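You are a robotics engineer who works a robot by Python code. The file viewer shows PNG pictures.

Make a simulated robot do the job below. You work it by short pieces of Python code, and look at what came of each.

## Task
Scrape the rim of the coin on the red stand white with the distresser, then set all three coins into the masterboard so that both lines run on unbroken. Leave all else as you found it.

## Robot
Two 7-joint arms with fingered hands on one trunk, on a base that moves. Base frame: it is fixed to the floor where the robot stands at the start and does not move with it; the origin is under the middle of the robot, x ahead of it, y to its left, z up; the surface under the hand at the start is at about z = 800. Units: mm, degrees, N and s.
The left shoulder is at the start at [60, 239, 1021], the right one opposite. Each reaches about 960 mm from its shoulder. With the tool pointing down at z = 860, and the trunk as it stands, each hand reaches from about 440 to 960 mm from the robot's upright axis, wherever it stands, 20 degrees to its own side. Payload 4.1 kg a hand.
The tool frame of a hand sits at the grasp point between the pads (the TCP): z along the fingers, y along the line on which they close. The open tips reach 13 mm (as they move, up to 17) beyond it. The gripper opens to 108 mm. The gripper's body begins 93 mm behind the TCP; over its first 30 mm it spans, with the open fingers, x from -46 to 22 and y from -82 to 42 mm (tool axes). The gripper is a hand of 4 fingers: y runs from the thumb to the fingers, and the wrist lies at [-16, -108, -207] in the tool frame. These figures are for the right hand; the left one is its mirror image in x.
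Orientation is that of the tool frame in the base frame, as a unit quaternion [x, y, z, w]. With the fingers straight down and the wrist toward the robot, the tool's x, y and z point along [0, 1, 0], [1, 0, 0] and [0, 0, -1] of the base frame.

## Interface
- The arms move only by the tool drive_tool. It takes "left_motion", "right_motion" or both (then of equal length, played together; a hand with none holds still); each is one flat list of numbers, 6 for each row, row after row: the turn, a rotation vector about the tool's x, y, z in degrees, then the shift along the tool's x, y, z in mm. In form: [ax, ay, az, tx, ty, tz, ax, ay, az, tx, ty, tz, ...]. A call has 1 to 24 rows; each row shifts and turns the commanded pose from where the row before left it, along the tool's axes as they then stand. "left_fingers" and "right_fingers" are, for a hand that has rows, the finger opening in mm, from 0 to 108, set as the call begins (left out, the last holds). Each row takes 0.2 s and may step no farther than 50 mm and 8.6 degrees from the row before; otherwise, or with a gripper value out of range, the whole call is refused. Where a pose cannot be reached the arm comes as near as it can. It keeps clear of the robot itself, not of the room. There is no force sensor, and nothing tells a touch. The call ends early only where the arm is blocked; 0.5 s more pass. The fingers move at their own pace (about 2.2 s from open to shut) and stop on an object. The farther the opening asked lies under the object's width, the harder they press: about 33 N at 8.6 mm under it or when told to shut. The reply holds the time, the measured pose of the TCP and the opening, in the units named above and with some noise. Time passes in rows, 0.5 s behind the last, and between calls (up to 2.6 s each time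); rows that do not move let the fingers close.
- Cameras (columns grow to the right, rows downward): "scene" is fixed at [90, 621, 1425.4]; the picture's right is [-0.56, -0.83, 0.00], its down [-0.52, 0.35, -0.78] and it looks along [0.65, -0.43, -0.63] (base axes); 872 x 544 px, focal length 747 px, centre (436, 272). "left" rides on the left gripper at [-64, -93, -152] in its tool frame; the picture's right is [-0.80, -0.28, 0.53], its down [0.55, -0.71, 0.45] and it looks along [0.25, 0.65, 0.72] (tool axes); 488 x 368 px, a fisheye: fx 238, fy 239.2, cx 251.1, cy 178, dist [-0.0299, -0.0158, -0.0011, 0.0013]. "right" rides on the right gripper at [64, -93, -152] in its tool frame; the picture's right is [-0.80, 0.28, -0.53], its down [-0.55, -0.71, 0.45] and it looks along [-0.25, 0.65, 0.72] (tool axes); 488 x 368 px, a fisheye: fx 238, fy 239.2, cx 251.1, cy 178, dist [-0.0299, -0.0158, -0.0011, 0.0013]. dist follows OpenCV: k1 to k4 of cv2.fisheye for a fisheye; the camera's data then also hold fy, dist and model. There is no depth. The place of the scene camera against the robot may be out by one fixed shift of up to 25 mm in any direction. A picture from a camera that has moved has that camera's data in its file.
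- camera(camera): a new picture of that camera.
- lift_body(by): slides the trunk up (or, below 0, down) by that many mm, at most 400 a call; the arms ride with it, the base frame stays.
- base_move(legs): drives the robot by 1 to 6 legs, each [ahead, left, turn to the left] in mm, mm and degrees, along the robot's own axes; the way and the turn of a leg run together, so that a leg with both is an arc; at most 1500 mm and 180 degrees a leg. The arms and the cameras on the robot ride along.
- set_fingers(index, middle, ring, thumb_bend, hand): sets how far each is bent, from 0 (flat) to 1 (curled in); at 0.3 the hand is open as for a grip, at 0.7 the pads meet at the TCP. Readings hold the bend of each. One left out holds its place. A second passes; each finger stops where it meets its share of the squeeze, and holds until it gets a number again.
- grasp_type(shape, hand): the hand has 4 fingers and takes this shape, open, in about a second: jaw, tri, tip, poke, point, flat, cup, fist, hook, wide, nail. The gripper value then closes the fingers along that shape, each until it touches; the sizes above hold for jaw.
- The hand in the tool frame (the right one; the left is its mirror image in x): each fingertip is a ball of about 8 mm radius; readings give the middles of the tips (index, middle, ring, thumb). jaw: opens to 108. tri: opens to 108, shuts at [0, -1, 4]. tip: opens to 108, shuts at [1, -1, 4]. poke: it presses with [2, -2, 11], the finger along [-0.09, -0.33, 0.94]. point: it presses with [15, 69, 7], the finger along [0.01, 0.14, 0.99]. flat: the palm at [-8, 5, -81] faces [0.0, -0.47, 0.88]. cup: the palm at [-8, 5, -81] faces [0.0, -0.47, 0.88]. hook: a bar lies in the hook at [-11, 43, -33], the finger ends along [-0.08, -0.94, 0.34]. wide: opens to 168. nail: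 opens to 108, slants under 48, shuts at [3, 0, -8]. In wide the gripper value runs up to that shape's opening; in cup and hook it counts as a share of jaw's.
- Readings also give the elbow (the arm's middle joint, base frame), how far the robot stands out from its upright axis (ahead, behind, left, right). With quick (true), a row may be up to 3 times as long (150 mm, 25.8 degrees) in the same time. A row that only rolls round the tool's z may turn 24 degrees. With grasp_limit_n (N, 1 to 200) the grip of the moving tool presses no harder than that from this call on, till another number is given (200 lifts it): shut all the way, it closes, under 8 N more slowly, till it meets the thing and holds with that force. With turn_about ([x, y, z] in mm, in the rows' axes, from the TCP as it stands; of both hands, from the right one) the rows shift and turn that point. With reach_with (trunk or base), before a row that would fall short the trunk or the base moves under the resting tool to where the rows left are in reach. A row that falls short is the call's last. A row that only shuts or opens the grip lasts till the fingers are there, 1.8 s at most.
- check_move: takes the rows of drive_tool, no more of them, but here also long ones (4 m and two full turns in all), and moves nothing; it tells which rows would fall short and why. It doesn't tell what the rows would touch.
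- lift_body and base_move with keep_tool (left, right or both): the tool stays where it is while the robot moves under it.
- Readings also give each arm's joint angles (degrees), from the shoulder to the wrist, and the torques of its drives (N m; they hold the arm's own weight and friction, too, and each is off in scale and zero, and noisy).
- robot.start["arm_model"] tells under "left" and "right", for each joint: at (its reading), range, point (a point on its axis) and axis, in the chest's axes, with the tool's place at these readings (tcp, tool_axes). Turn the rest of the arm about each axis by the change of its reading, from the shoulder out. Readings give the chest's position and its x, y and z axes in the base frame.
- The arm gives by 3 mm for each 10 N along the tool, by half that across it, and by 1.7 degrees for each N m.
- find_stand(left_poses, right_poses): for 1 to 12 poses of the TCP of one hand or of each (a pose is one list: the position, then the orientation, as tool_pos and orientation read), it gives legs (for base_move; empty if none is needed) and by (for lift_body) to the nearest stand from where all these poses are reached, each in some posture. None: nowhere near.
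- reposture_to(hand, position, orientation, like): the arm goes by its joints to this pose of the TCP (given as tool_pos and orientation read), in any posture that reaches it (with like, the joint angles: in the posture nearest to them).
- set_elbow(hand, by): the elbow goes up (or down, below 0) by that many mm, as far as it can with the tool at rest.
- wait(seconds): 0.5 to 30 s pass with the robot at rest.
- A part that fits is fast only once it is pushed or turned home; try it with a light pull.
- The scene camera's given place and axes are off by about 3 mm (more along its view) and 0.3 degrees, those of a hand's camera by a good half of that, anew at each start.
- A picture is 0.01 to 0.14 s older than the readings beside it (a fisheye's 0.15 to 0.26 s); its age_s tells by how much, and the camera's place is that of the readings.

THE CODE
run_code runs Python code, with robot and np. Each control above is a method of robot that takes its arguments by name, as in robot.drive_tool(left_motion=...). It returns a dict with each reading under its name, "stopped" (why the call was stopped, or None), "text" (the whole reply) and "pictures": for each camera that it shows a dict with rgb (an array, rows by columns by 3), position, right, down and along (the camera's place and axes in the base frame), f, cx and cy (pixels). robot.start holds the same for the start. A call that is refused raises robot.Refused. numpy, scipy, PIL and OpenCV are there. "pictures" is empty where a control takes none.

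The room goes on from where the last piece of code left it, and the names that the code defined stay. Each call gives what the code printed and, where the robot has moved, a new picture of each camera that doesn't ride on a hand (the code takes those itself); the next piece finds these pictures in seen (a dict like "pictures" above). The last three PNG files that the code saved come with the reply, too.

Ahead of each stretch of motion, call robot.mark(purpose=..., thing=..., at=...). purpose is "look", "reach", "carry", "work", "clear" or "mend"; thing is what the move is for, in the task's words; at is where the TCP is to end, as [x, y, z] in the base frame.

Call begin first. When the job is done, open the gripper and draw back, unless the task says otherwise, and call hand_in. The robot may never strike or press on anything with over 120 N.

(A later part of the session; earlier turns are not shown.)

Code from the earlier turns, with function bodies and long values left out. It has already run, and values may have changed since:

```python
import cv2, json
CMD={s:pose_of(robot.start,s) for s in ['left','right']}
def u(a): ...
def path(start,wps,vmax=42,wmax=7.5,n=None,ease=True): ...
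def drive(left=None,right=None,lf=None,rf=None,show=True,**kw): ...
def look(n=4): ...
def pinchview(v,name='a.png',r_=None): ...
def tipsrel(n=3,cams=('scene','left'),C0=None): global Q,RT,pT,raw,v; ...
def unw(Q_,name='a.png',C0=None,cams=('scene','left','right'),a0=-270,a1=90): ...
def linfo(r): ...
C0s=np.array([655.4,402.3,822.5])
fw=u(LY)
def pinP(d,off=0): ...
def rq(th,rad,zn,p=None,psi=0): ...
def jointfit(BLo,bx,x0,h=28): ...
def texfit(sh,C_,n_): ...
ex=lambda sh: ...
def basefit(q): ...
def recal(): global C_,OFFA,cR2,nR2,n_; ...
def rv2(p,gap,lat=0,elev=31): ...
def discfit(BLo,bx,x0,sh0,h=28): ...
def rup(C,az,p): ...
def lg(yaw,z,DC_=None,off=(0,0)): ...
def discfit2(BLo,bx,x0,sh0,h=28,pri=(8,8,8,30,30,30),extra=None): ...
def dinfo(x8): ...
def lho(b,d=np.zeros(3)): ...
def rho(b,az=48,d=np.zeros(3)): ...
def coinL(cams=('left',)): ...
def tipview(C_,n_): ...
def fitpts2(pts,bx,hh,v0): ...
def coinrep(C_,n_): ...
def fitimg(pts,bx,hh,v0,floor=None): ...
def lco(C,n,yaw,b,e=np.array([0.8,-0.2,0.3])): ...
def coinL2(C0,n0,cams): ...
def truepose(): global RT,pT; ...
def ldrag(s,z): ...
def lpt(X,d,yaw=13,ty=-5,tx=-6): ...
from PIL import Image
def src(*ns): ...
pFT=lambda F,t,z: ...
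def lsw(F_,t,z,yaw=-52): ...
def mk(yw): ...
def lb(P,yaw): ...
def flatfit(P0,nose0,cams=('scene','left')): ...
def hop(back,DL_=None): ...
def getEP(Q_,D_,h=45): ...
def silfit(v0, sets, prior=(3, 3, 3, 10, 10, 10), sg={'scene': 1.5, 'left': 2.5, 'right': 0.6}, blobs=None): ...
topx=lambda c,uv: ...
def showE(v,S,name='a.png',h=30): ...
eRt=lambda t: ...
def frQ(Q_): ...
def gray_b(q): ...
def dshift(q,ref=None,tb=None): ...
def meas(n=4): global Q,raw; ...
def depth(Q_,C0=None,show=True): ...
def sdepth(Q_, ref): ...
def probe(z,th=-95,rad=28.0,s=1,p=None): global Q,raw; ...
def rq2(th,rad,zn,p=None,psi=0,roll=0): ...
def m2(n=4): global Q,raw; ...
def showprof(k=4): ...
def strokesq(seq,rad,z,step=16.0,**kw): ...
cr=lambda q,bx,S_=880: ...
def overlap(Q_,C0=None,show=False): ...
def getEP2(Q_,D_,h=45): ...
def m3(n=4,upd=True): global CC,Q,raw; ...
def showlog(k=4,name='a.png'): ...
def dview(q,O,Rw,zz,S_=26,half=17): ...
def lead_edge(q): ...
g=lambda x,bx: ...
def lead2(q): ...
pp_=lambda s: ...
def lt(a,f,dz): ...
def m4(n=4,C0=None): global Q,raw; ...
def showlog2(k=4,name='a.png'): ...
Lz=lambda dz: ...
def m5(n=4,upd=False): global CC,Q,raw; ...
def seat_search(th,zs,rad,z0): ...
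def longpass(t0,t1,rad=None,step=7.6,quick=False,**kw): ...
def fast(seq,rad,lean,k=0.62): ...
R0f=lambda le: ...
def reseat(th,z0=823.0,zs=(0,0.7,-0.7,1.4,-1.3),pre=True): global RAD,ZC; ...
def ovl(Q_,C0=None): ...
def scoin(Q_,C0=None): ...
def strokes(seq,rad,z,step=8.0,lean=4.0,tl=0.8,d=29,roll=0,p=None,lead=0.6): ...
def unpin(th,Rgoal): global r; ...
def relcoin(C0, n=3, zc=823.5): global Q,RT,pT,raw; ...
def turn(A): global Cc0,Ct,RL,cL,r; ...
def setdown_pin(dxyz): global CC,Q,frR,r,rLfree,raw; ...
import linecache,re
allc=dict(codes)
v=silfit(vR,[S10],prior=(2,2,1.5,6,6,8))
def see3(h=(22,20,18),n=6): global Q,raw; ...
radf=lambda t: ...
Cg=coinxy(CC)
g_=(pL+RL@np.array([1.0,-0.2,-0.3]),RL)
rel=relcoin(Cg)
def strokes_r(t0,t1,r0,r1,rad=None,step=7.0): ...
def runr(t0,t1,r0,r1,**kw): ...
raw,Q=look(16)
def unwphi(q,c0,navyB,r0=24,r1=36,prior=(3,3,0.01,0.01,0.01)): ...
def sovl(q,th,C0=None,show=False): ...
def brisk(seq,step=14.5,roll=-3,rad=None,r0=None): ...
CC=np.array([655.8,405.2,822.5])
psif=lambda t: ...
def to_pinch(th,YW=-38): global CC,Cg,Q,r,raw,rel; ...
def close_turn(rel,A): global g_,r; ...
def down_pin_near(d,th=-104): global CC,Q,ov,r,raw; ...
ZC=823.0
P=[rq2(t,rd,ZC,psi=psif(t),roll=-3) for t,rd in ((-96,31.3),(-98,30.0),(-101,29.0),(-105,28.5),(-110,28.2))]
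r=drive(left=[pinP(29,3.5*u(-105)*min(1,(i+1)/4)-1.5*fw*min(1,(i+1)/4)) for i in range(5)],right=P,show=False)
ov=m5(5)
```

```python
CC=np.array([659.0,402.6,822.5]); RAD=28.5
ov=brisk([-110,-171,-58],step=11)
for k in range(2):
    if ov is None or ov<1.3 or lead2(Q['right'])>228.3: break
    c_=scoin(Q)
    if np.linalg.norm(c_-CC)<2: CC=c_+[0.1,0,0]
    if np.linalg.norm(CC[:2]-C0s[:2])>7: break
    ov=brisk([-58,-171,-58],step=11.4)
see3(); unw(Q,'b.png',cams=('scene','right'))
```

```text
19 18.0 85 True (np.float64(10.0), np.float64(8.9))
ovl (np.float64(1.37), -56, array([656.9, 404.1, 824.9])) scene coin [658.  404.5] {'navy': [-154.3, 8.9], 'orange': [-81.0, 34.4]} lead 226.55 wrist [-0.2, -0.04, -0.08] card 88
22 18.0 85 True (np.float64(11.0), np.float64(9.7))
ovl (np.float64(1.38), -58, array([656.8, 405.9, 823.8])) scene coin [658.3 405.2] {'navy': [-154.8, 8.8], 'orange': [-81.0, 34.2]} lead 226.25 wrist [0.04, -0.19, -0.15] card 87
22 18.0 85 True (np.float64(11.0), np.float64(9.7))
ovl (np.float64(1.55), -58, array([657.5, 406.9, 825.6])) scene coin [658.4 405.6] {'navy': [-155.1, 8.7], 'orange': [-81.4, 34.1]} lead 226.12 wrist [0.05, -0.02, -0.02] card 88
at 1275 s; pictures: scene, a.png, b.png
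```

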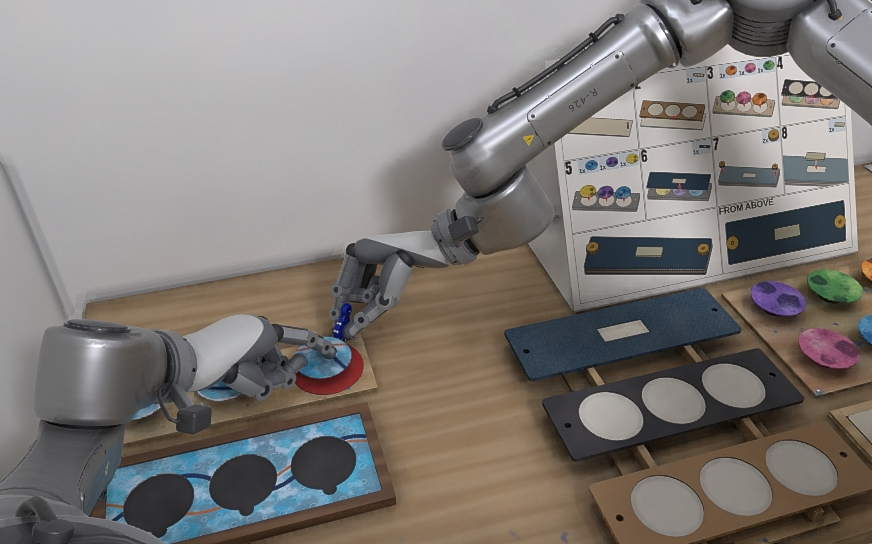

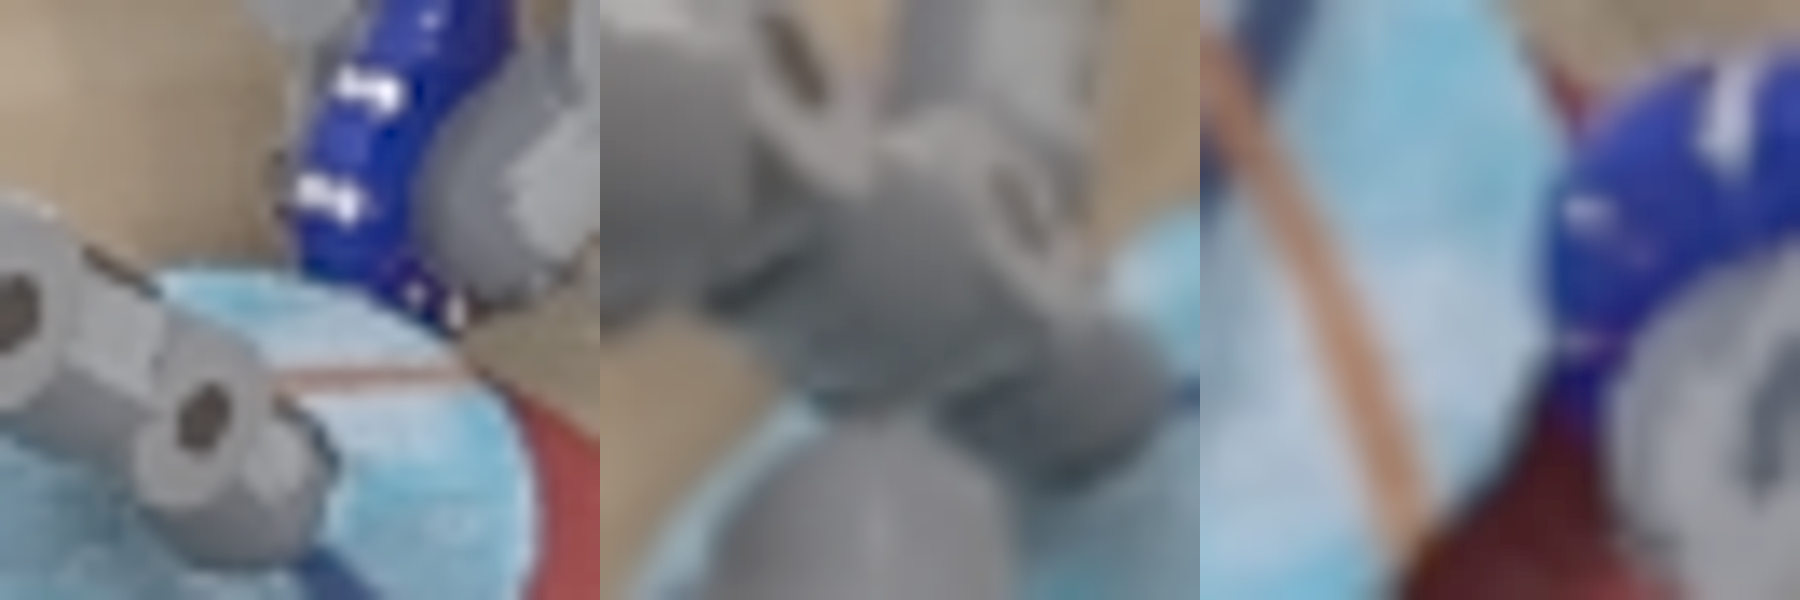

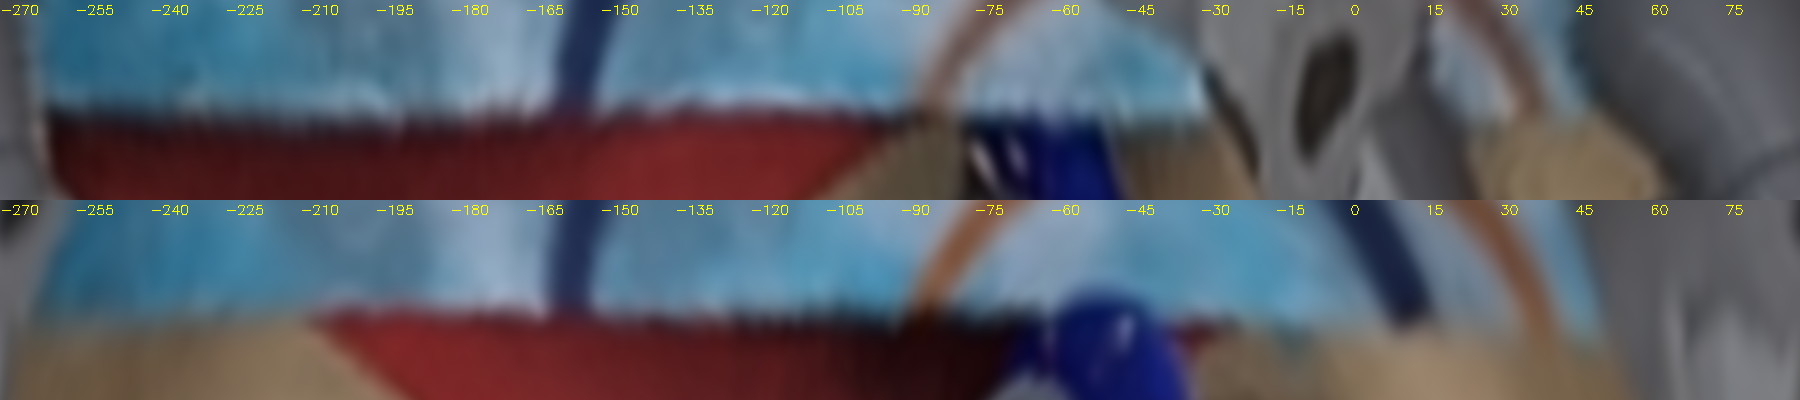

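```python
CC=np.array([658.4,405.6,822.5]); radf=lambda t:np.interp(t,[-172,-145,-105,-60],[-0.5,-0.6,-0.5,-1.2])
ov=brisk([-58,-173,-57],step=11.6); c_=scoin(Q); CC=c_+[0.1,0,0]
ov=brisk([-57,-115],step=10)
see3(); unw(Q,'b.png',cams=('scene','right')); print(sovl(Q['scene'],-113))
```

```text
22 18.7 86 True (np.float64(11.3), np.float64(9.9))
ovl (np.float64(1.9), -57, array([657.9, 406.9, 823.8])) scene coin [658.6 406.6] {'navy': [-155.0, 8.5], 'orange': [-81.3, 33.9]} lead 226.5 wrist [0.19, -0.91, 0.13] card 86
7 19.4 99 True (np.float64(9.4), np.float64(8.3))
ovl (np.float64(2.58), -116, array([656.9, 406.2, 825.1])) scene coin [658.6 406.5] {'navy': [-155.1, 42.9, 84.3], 'orange': [-81.0, 16.5]} lead 220.05 wrist [-0.56, -0.53, -0.09] card 174
(np.float64(1.61), np.float64(32.0), 1)
at 1282 s; pictures: scene, a.png, b.png
```

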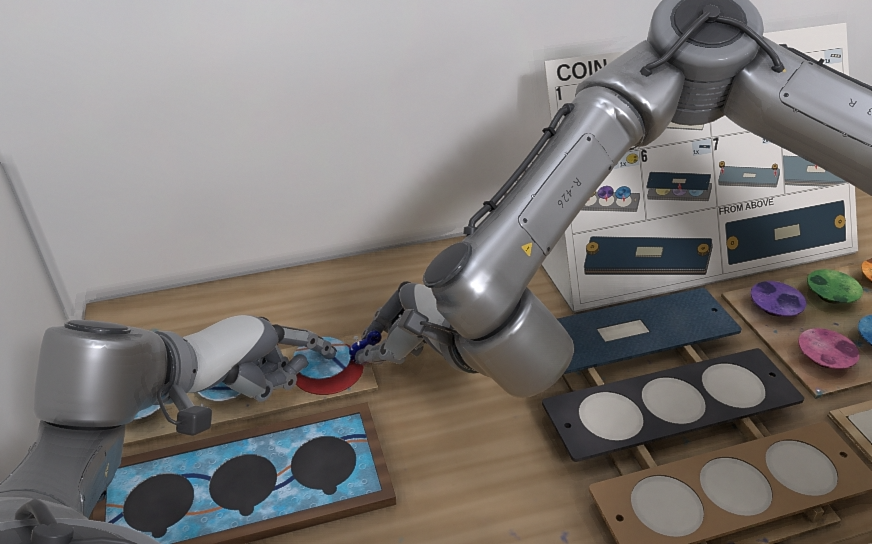

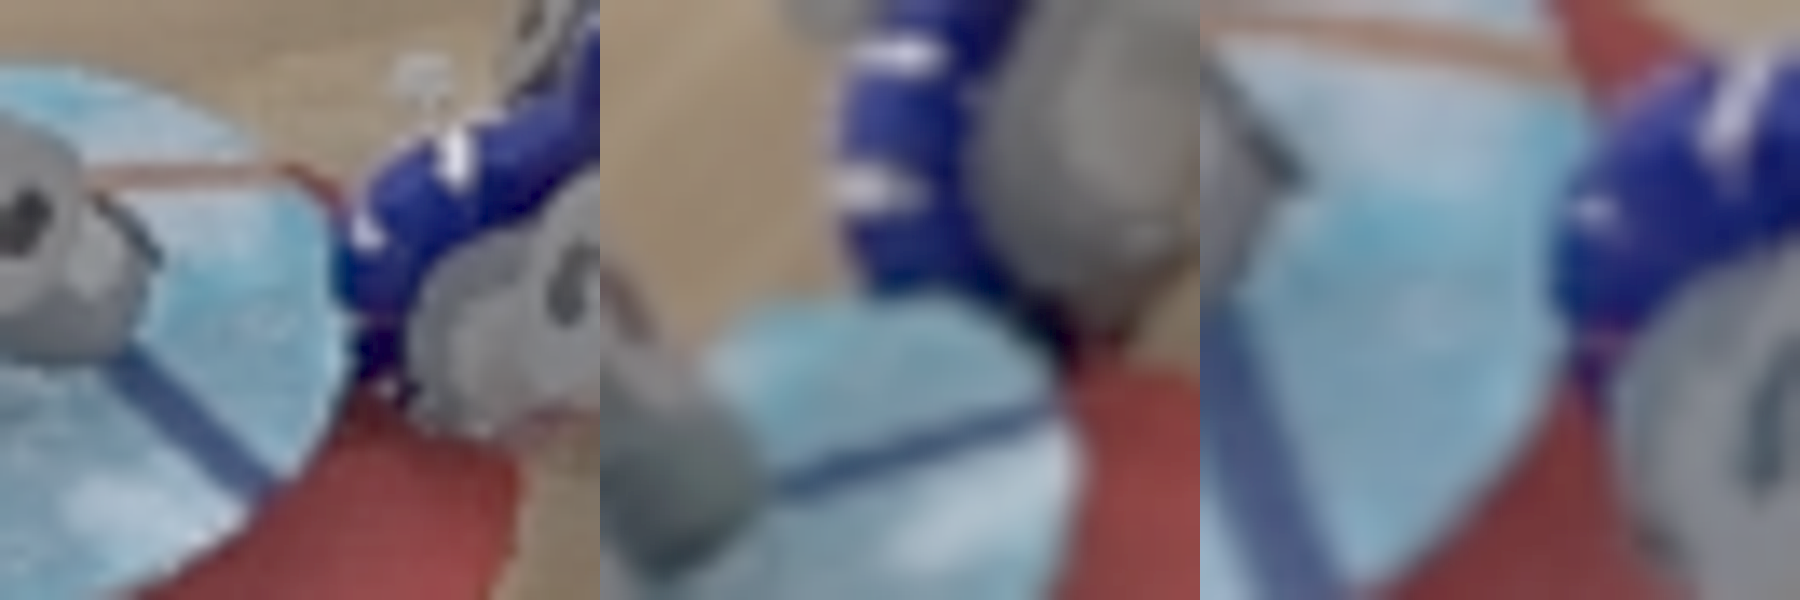

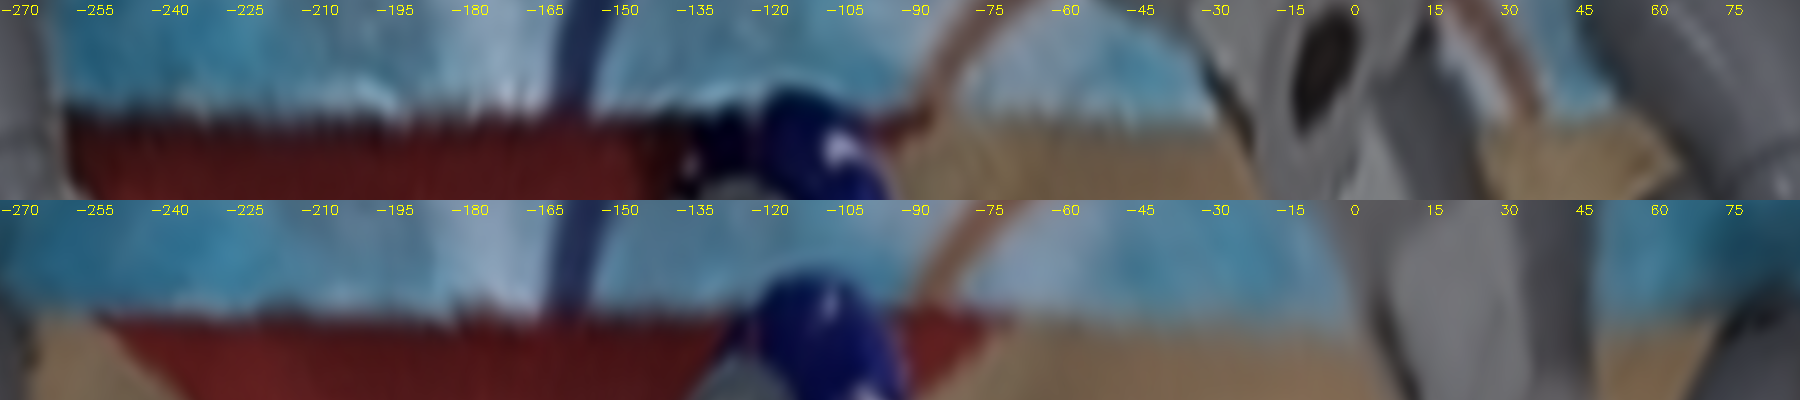

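```python
to_pinch(-115,YW=-36)
```

```text
card 159 (np.float64(3.7), np.float64(15.7))
scene [660.5 402.3] {'navy': [-154.5, 6.9], 'orange': [-80.2, 32.8]}
left [661.1 401.2] {'navy': [-154.0, 71.9], 'orange': [-78.6, -34.3, -22.3, 43.5]}
right [660.  401.8] {'navy': [-155.3, 7.5, 24.9, 48.4], 'orange': [-81.2, 25.3]}
45.8 every row is in reach
coin [660.5 402.3 823.5] in left [ 3.7 -2.4  3.2] free z [ 3.6 -2.8  2.6] TCP cam [660.2 397.9 825.8] read [660.5 398.4 827.3] tips [-0.5, 44.8, 4.2] [4.8, -45.5, 3.8] w 75.4
coin top centre [660.5 402.4 823.3] tilt [ 0.4 -0.5] n [70, 82] med 0.19
coin in left frame [ 3.8 -2.4  3.4] TCP cam [660.2 397.9 825.8] read [660.5 398.4 827.3]
index above mid-plane: cam 0.2 read 1.9 radial 47.4
thumb above mid-plane: cam -1.2 read 0.2 radial 43.1
at 1295 s; pictures: scene, a.png
```

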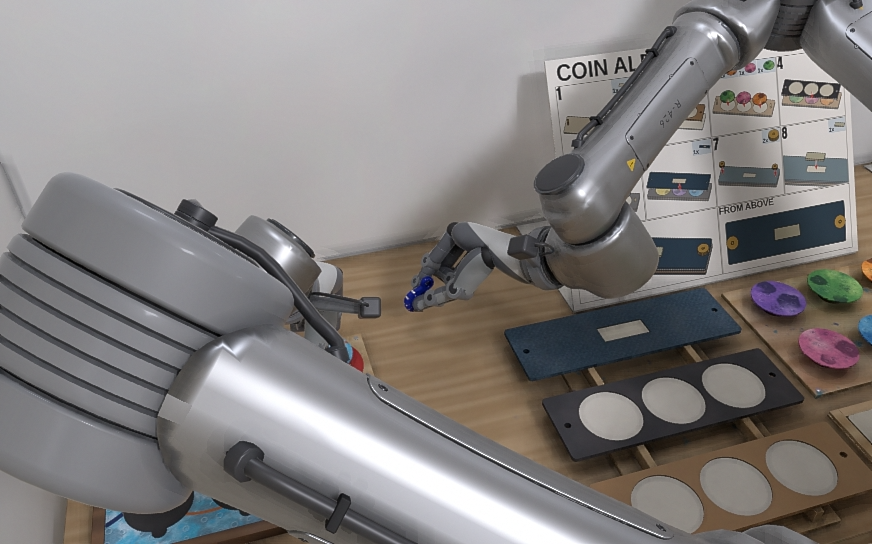

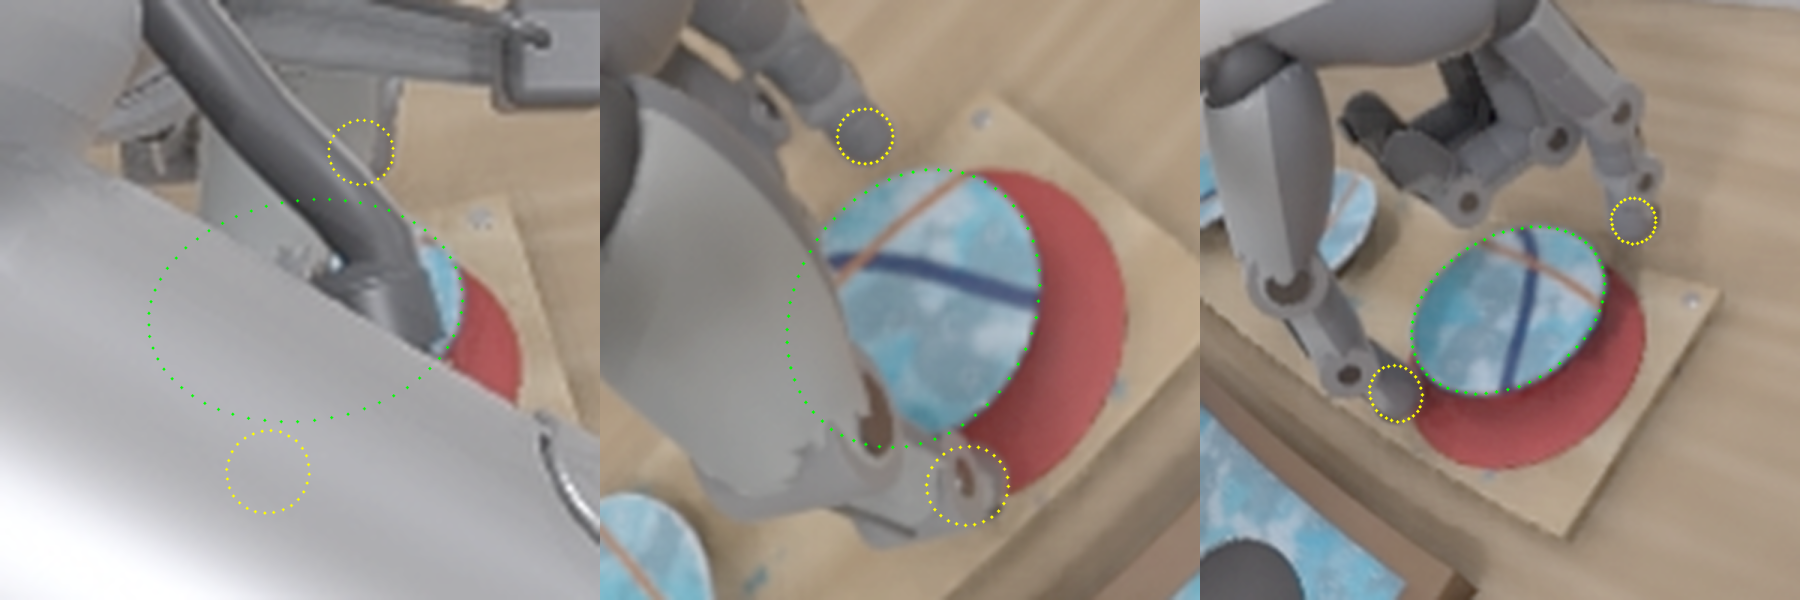

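```python
close_turn(rel,121)
```

```text
coin [660.7 402.  823.5] in left [ 2.3 -0.3  3. ] free z [ 2.2 -0.6  2.4] TCP cam [659.6 400.  825.5] read [659.9 400.7 826.2] tips [0.1, 37.2, 5.6] [4.4, -39.4, 2.8] w 62.2
t 1302.7 stopped None chest [42.0, 136.6, 1019.3]
left [654.4 400.  827.8] err [ 1.2 -5.1 -0.4] rot [-0.  -0.1 -0.2] w 61.9 tips [[-0.7, 37.4, 4.4], [9.9, -3.7, -58.4], [27.2, -6.1, -67.3], [4.4, -39.4, 2.8]] bend [0.48, 0.98, 1.0, 0.45] 
   q [98.0, 29.9, -120.1, 40.2, -28.0, 105.8, 28.8] tau [27.6, 9.31, 7.67, -4.68, 1.54, 0.61, 0.12]
coin top centre [655.8 397.6 825.1] tilt [ 0.4 -0.3] n [62, 37] med 0.18
coin in left frame [ 2.2 -0.   3.6] TCP cam [654.9 399.6 827.7] read [654.4 400.  827.8]
index above mid-plane: cam 0.3 read 0.3 radial 37.6
thumb above mid-plane: cam -0.3 read -0.2 radial 39.4
at 1303 s; pictures: scene, a.png
```

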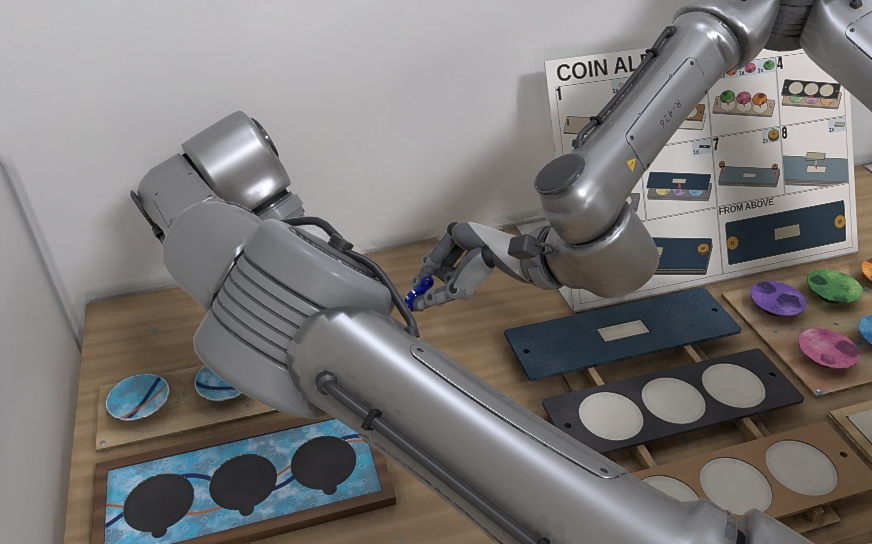

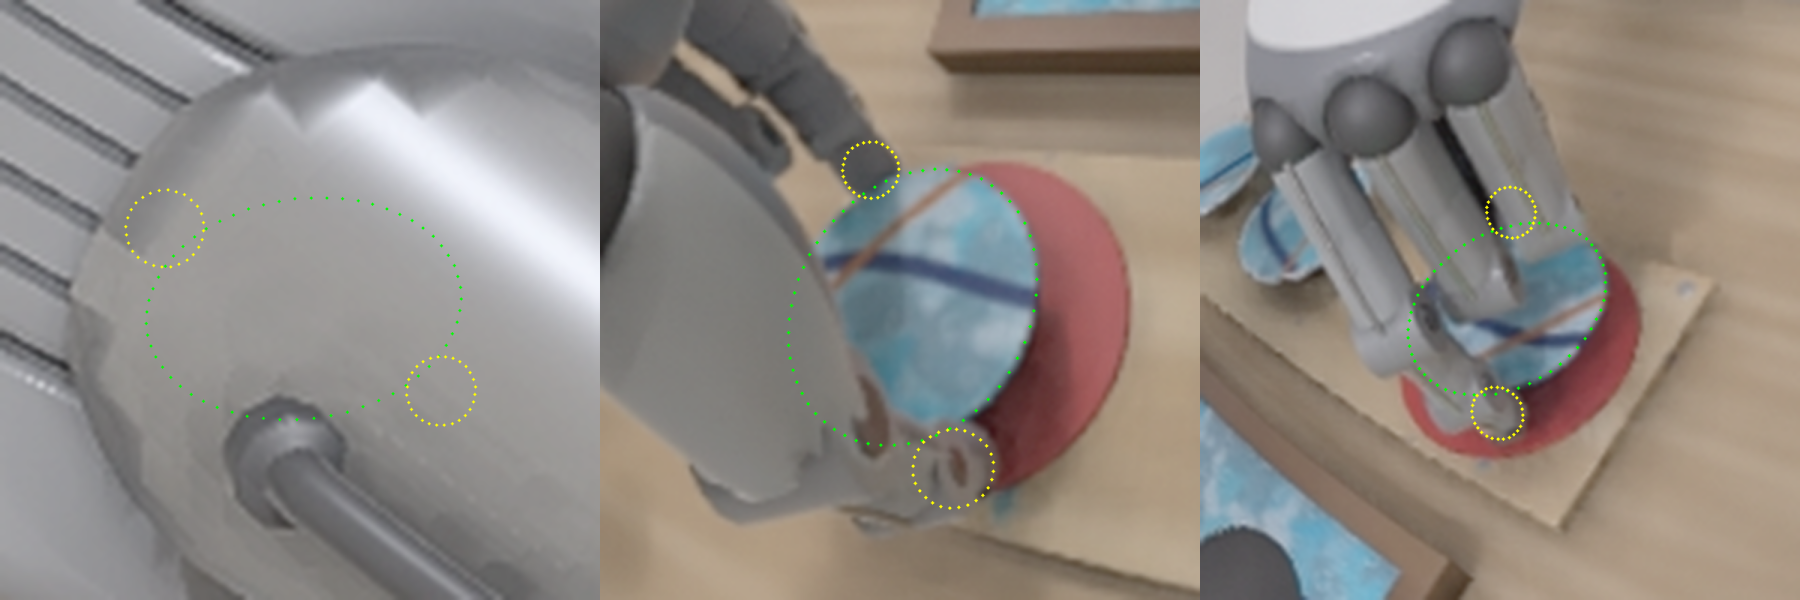

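```python
down_pin_near([-1.5,3.6,-1.4],th=-74)
```

```text
77.8
scene [652.9 401.5] {'navy': [-111.5, -25.7, -6.9, 53.6, 82.2], 'orange': [-86.0, -26.4, 155.3]}
left [653.6 402.2] {'navy': [-112.7, -48.5, 97.2], 'orange': [-87.3, 156.1]}
right [652.8 402.7] {'navy': [-111.2, 12.0, 82.4], 'orange': [-85.0, 154.5]}
[652.9 402.2 822.5] 226.95
   ball [656.3 396.4 828.3] F [  1.9  -6.1 -24.5] bend 0.21 tcp [636.4 468.  801.1]
[654.8 400.1 822.5]
ovl (np.float64(-1.3), -74, array([653.5, 401.7, 824.2])) scene coin [654.7 400.3] {'navy': [-112.2, 68.4, 84.4], 'orange': [-86.0, 155.4]} lead 225.0 wrist [-0.34, 0.0, 0.0] card 119
zero-force radius 29.8
at 1318 s; pictures: scene, a.png
```

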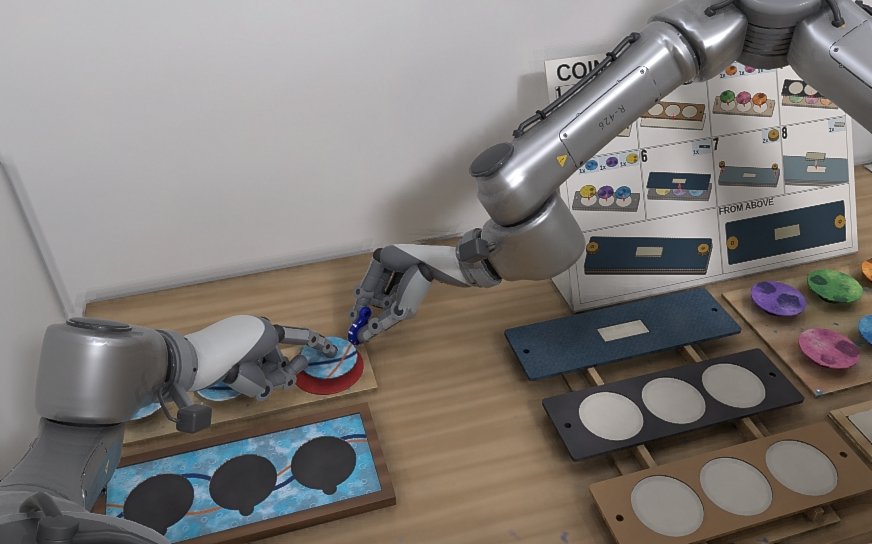

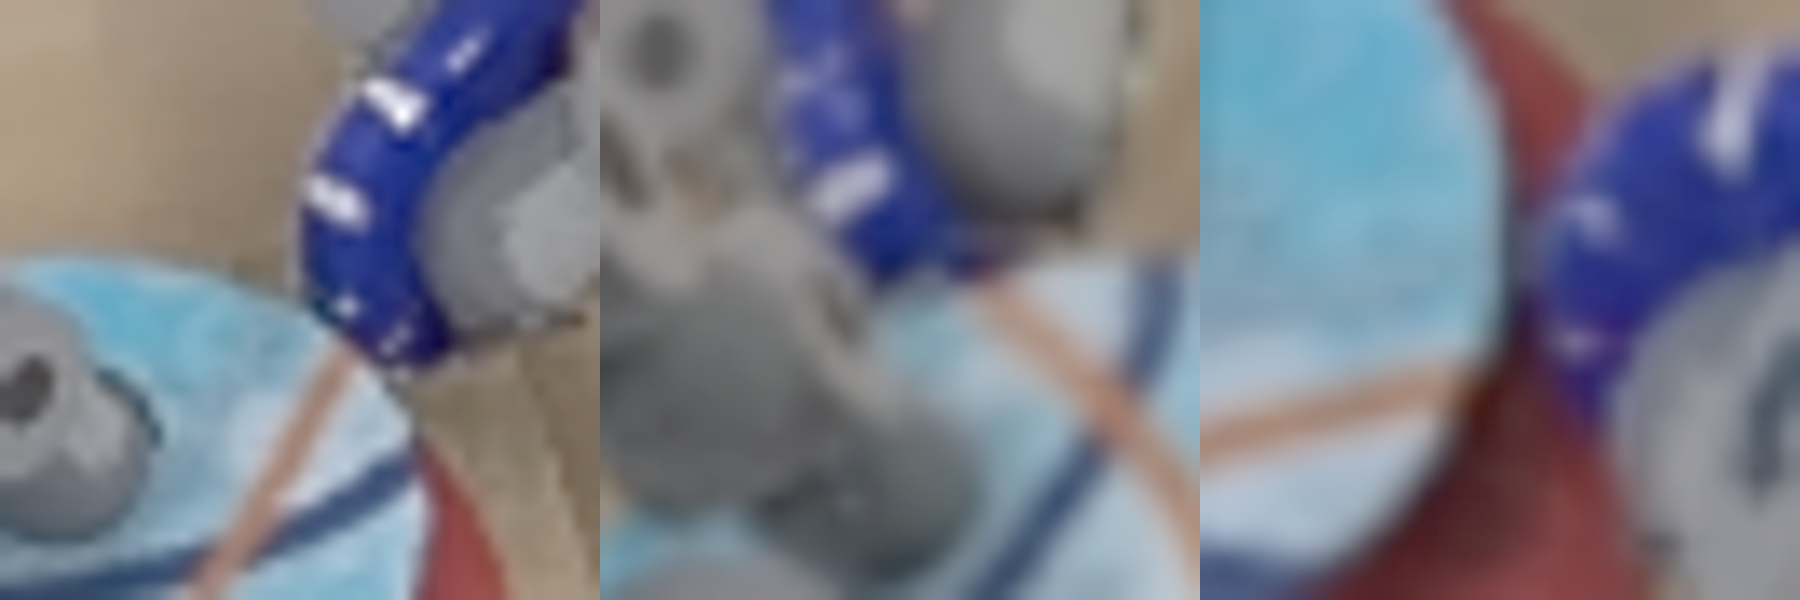

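```python
ZC=823.0; RAD=28.5
P=[rq2(t,rd,ZC,psi=psif(t),roll=-3) for t,rd in ((-73,31.3),(-71,30.0),(-68,29.0),(-64,28.2),(-58,27.6))]
r=drive(left=[pinP(29,3.5*u(-65)*min(1,(i+1)/4)-1.5*fw*min(1,(i+1)/4)) for i in range(5)],right=P,show=False); ov=m5(5,upd=True)
for k in range(3):
    if ov is None or ov<1.45 or 228.3<lead2(Q['right']): break
    c_=scoin(Q)
    if np.linalg.norm(c_-CC)<3: CC=c_+[0.1,0,0]
    if np.linalg.norm(CC[:2]-C0s[:2])>7: break
    ov=brisk([-58,-173,-57],step=11.6)
see3(); unw(Q,'b.png',cams=('scene','right'))
```

```text
ovl (np.float64(2.0), -57, array([654.1, 400.3, 823.8])) scene coin [654.7 400.4] {'navy': [-111.3, 44.3, 80.7], 'orange': [-85.0, 156.5]} lead 226.43 wrist [0.05, -0.71, 0.07] card 85
22 22.2 85 True (np.float64(11.3), np.float64(9.8))
ovl (np.float64(1.9), -57, array([654.7, 402.2, 824.8])) scene coin [655.3 402.7] {'navy': [-119.1, 45.5, 83.1], 'orange': [-92.7, 148.9]} lead 226.75 wrist [-0.11, -0.45, 0.13] card 88
22 21.6 86 True (np.float64(11.6), np.float64(9.8))
ovl (np.float64(2.17), -57, array([653.8, 403.9, 825.9])) scene coin [655.8 404.4] {'navy': [-123.5, 46.2, 84.7], 'orange': [-97.2, 145.1]} lead 227.28 wrist [0.12, -1.38, 0.05] card 88
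22 20.9 87 True (np.float64(11.6), np.float64(9.8))
ovl (np.float64(2.05), -54, array([655. , 405.2, 825.2])) scene coin [656.1 405.3] {'navy': [-128.4, 47.1, 86.5], 'orange': [-102.1, 140.7]} lead 227.9 wrist [-0.02, -0.79, 0.07] card 91
at 1335 s; pictures: scene, a.png, b.png
```

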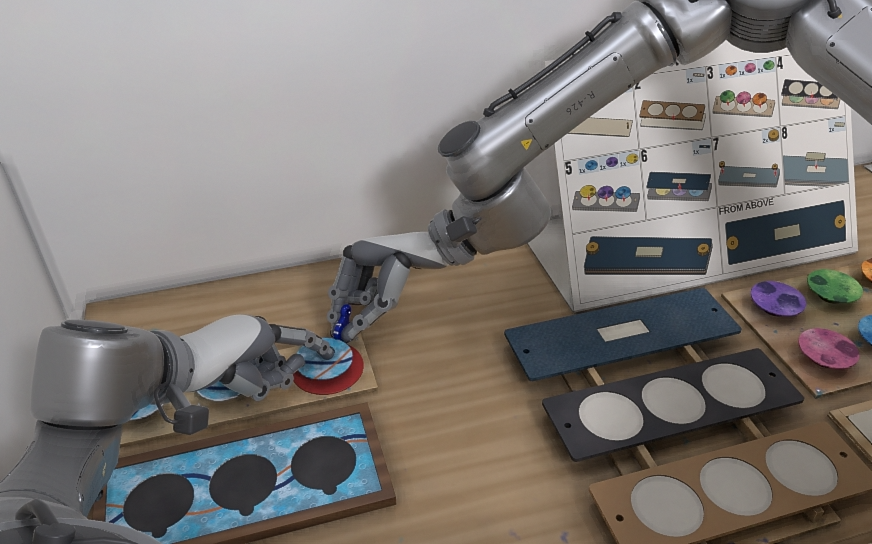

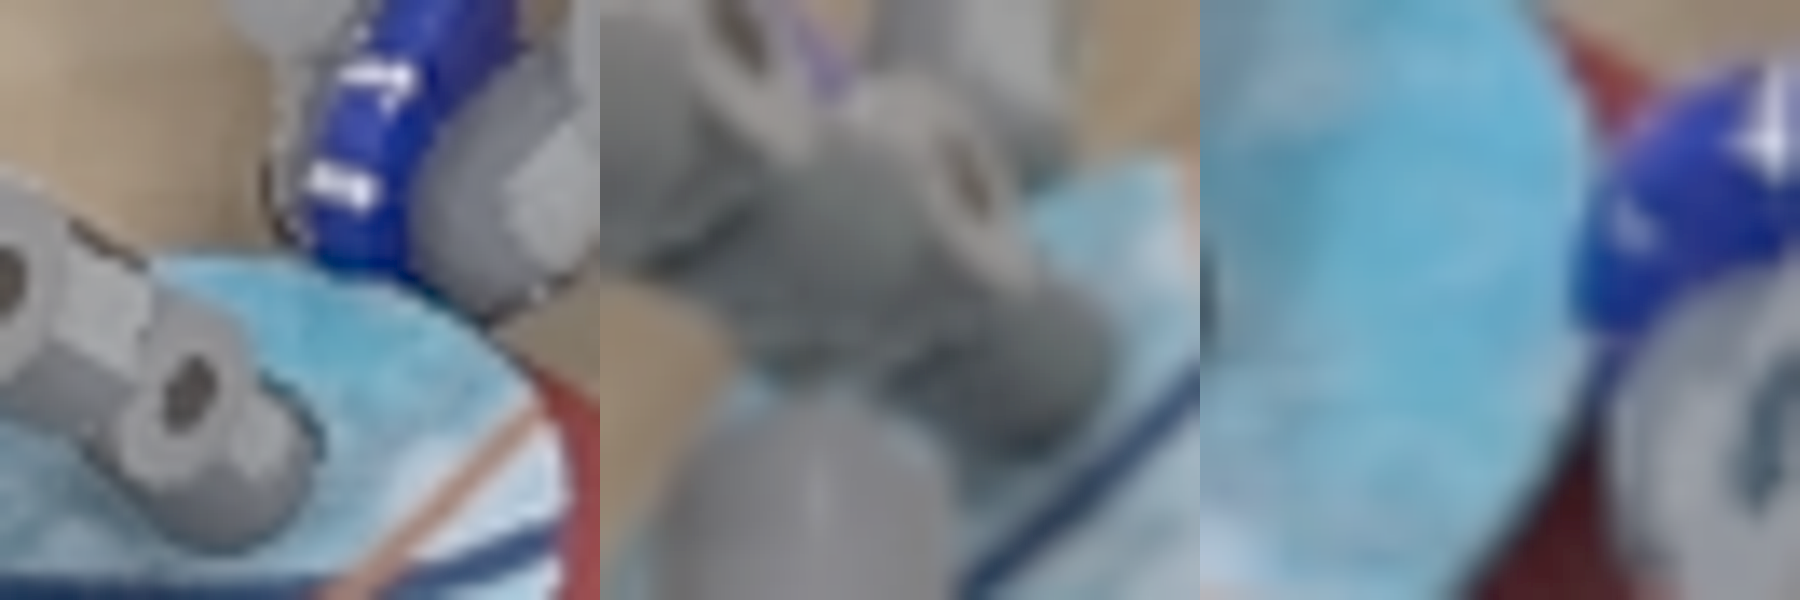

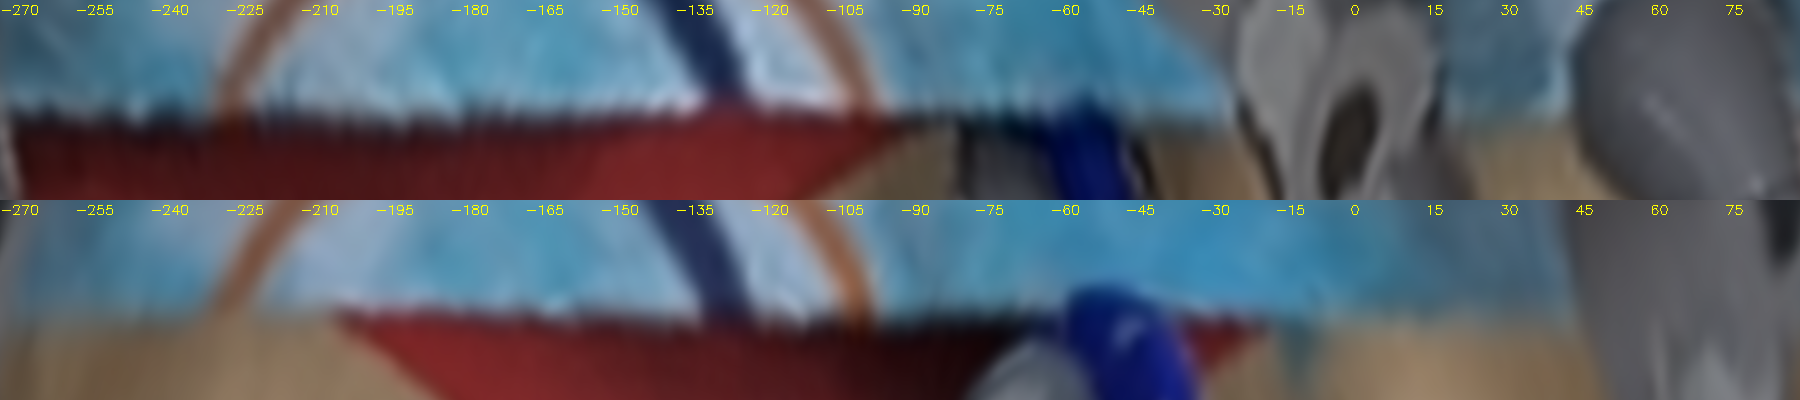

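```python
for k in sorted(allc):
    s=allc[k]
    for m in re.findall(r"[^\n]*(?:flip|face up|upside)[^\n]*",s)[:2]: print(k,m[:200])
def isQ(o): return isinstance(o,dict) and 'rgb' in o and 'position' in o
found=[]
def scan(o,name,d=0):
    if isQ(o): found.append((name,o)); return
    if d>4: return
    if isinstance(o,dict):
        for k,v_ in list(o.items())[:60]: scan(v_,f'{name}[{k!r}]',d+1)
    elif isinstance(o,(list,tuple)) and len(o)<80:
        for i,v_ in enumerate(o): scan(v_,f'{name}[{i}]',d+1)
for n_,o in list(globals().items()):
    if n_ not in ('found','LOG','allc','codes') and not n_.startswith('__'): scan(o,n_)
seen_=set(); names=[]
for n_,o in found:
    if id(o['rgb']) not in seen_: seen_.add(id(o['rgb'])); names.append(n_)
print(len(names),names)
print(robot.start['pictures'].keys())
```

```text
198 ["seen['scene']", 'S', 'sc', 'Lc', 'Rc', 'qR0', "S1[1]['scene']", "S1[1]['left']", "S1[1]['right']", 'pn', "VIEWS['L1'][1]", "VIEWS['L2'][1]", "VIEWS['L3'][1]", "VIEWS['R1'][1]", "VIEWS['R2'][1]", "FE['spot4']['pic']", "FE['b1']['pic']", "Q['scene']", "Q['left']", "Q['right']", "S2[1]['scene']", "S2[1]['left']", "S2[1]['right']", 'S2c', 'qL', 'qR', "Sx[1]['left']", "prof[0][2]['right']", "prof[0][2]['scene']", "prof[1][2]['right']", "prof[1][2]['scene']", "prof[2][2]['right']", "prof[2][2]['scene']", "prof[3][2]['right']", "prof[3][2]['scene']", "prof[4][2]['right']", "prof[4][2]['scene']", "prof[5][2]['right']", "prof[5][2]['scene']", "prof[6][2]['right']", "prof[6][2]['scene']", "prof[7][2]['right']", "prof[7][2]['scene']", "st['scene']", "st['right']", "st['left']", 'FT[0][0]', 'FT[3][0]', 'FT[7][0]', 'FT[10][0]', 'FT[15][0]', "S_[1]['scene']", "S_[1]['left']", "S_[1]['right']", 'PG', 'PH', 'PI', 'PJ', 'qS', 'OB[0][0]', 'OB[1][0]', 'OB[2][0]', "D['seen.scene']",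 "D['p']", "D['Q.scene']", "D['Q.left']", "D['Q.right']", "D['Sx']", "D['D_.seen.scene']", "rr_['pictures']['left']", 'ext[0][0]', 'ext[4][0]', 'ext[6][0]', "Q0s['scene']", "Q0s['left']", "Q0s['right']", "Q2['left']", "Q2['right']", "Q3['scene']", "Q3['left']", "Q3['right']", "sets[1][1]['scene']", "sets[1][1]['left']", "sets[1][1]['right']", "Qc['scene']", "Qc['left']", "Qc['right']", "Qa['scene']", "Qa['left']", "Qa['right']", 'extra[0][0]', 'QR0', 'QRa', "Q1['scene']", "Q1['left']", "Q1['right']", 'Qold', 'U[0][1]', 'U[14][1]', 'U[15][1]', 'U[16][1]', 'U[40][1]', 'U[41][1]', 'QR_', "Qj['scene']", "Qj['left']", "REC[0][1]['scene']", "REC[0][1]['left']", "REC[0][1]['right']", "REC[1][1]['scene']", "REC[1][1]['left']", "REC[1][1]['right']", "REC[2][1]['scene']", "REC[2][1]['left']", "REC[2][1]['right']", "REC[3][1]['scene']", "REC[3][1]['left']", "REC[3][1]['right']", "REC[4][1]['scene']", "REC[4][1]['left']", "REC[4][1]['right']", "REC[5][1]['scene']", "REC[5][1]['left']", "REC[5][1]['right']", "REC[6][1]['scene']", "REC[6][1]['left']", "REC[6][1]['right']", "REC[7][1]['scene']", "REC[7][1]['left']", "REC[7][1]['right']", "REC[8][1]['scene']", "REC[8][1]['left']", "REC[8][1]['right']", "REC[9][1]['scene']", "REC[9][1]['left']", "REC[9][1]['right']", "REC[10][1]['scene']", "REC[10][1]['left']", "REC[10][1]['right']", "REC[11][1]['scene']", "REC[11][1]['left']", "REC[11][1]['right']", "REC[12][1]['scene']", "REC[12][1]['left']", "REC[12][1]['right']", "REC[13][1]['scene']", "REC[13][1]['left']", "REC[13][1]['right']", "REC[14][1]['scene']", "REC[14][1]['left']", "REC[14][1]['right']", "REC[15][1]['scene']", "REC[15][1]['left']", "REC[15][1]['right']", "REC[16][1]['scene']", "REC[16][1]['left']", "REC[16][1]['right']", "REC[17][1]['scene']", "REC[17][1]['left']", "REC[17][1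]['right']", "REC[18][1]['scene']", "REC[18][1]['left']", "REC[18][1]['right']", "S9[1]['scene']", "S9[1]['left']", "S9[1]['right']", "Qs['scene']", "Qs['left']", "Qs['right']", "QA['scene']", "QA['left']", "QA['right']", "QB['scene']", "QB['left']", "QB['right']", "q_['right']", "q_['scene']", "S4[1]['scene']", "S4[1]['left']", "S4[1]['right']", "QC1['scene']", "QC1['right']", "S5[1]['scene']", "S5[1]['left']", "S5[1]['right']", "S6[1]['scene']", "S6[1]['left']", "S6[1]['right']", "S7[1]['scene']", "S7[1]['left']", "S7[1]['right']", "S8[1]['scene']", "S8[1]['left']", "S8[1]['right']", 'lq', "S11[1]['scene']", "S11[1]['left']", "S11[1]['right']"]
dict_keys(['scene', 'right', 'left'])
at 1335 s; pictures: none, as the robot has not moved
```

```python
from scipy.ndimage import label as _lab
items=[]; seen_=set()
allp=[(f'start.{c}',p) for c,p in robot.start['pictures'].items()]+found
for n_,o in allp:
    if id(o['rgb']) in seen_: continue
    seen_.add(id(o['rgb'])); a=np.asarray(o['rgb'],np.float32)
    m=((a[...,2]-np.maximum(a[...,0],a[...,1]))/(a[...,2]+15)>0.42)&(a[...,2]>50)
    lab_,n=_lab(m)
    if n==0: continue
    sz=np.bincount(lab_.ravel())[1:]; i=sz.argmax()+1; ys,xs=np.nonzero(lab_==i)
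    items.append((int(sz.max()),n_,o,xs.mean(),ys.mean()))
items.sort(key=lambda x:-x[0]); print([(s,n_) for s,n_,*_ in items[:40]])
def tile(it,S_=300):
    s,n_,o,x,y=it; h=int(max(22,np.sqrt(s)*1.15)); a=np.array(Image.fromarray(np.asarray(o['rgb']).astype(np.uint8)).crop((int(x-h),int(y-h),int(x+h),int(y+h))).resize((S_,S_),Image.BICUBIC)); a=(255*(a/255.)**0.7).astype(np.uint8).copy(); cv2.putText(a,n_[:24],(3,14),0,0.5,(255,255,0),1); return a
sel=[it for it in items if it[1].startswith('start')]+[it for it in items if not it[1].startswith(('start','REC'))][:27]
while len(sel)<30: sel.append(sel[-1])
Image.fromarray(np.vstack([np.hstack([tile(it) for it in sel[i*6:i*6+6]]) for i in range(5)])).save('a.png')
```

```text
[(3126, "Qc['left']"), (1146, "Sx[1]['left']"), (918, "VIEWS['L3'][1]"), (883, "VIEWS['L2'][1]"), (832, 'qL'), (772, "REC[17][1]['right']"), (752, "rr_['pictures']['left']"), (734, "REC[17][1]['left']"), (724, "REC[16][1]['right']"), (719, "REC[13][1]['left']"), (719, "REC[14][1]['left']"), (715, "REC[10][1]['left']"), (715, "REC[15][1]['right']"), (710, "REC[9][1]['left']"), (708, "REC[16][1]['left']"), (704, "REC[12][1]['left']"), (702, "REC[11][1]['left']"), (701, "REC[8][1]['left']"), (700, "REC[15][1]['left']"), (698, 'U[15][1]'), (694, "REC[7][1]['right']"), (682, "REC[9][1]['right']"), (677, "REC[7][1]['left']"), (675, "REC[3][1]['left']"), (674, "REC[6][1]['left']"), (672, "Qj['left']"), (672, "REC[1][1]['left']"), (664, "REC[0][1]['left']"), (663, "REC[4][1]['left']"), (655, "REC[5][1]['left']"), (655, "REC[10][1]['right']"), (653, "REC[2][1]['left']"), (631, 'QR_'), (615, "REC[13][1]['right']"), (607, "REC[14][1]['right']"), (598, "Qs['left']"), (585, "REC[11][1]['right']"), (585, "REC[12][1]['right']"), (580, "REC[0][1]['right']"), (572,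 'S')]
at 1335 s; pictures: a.png
```

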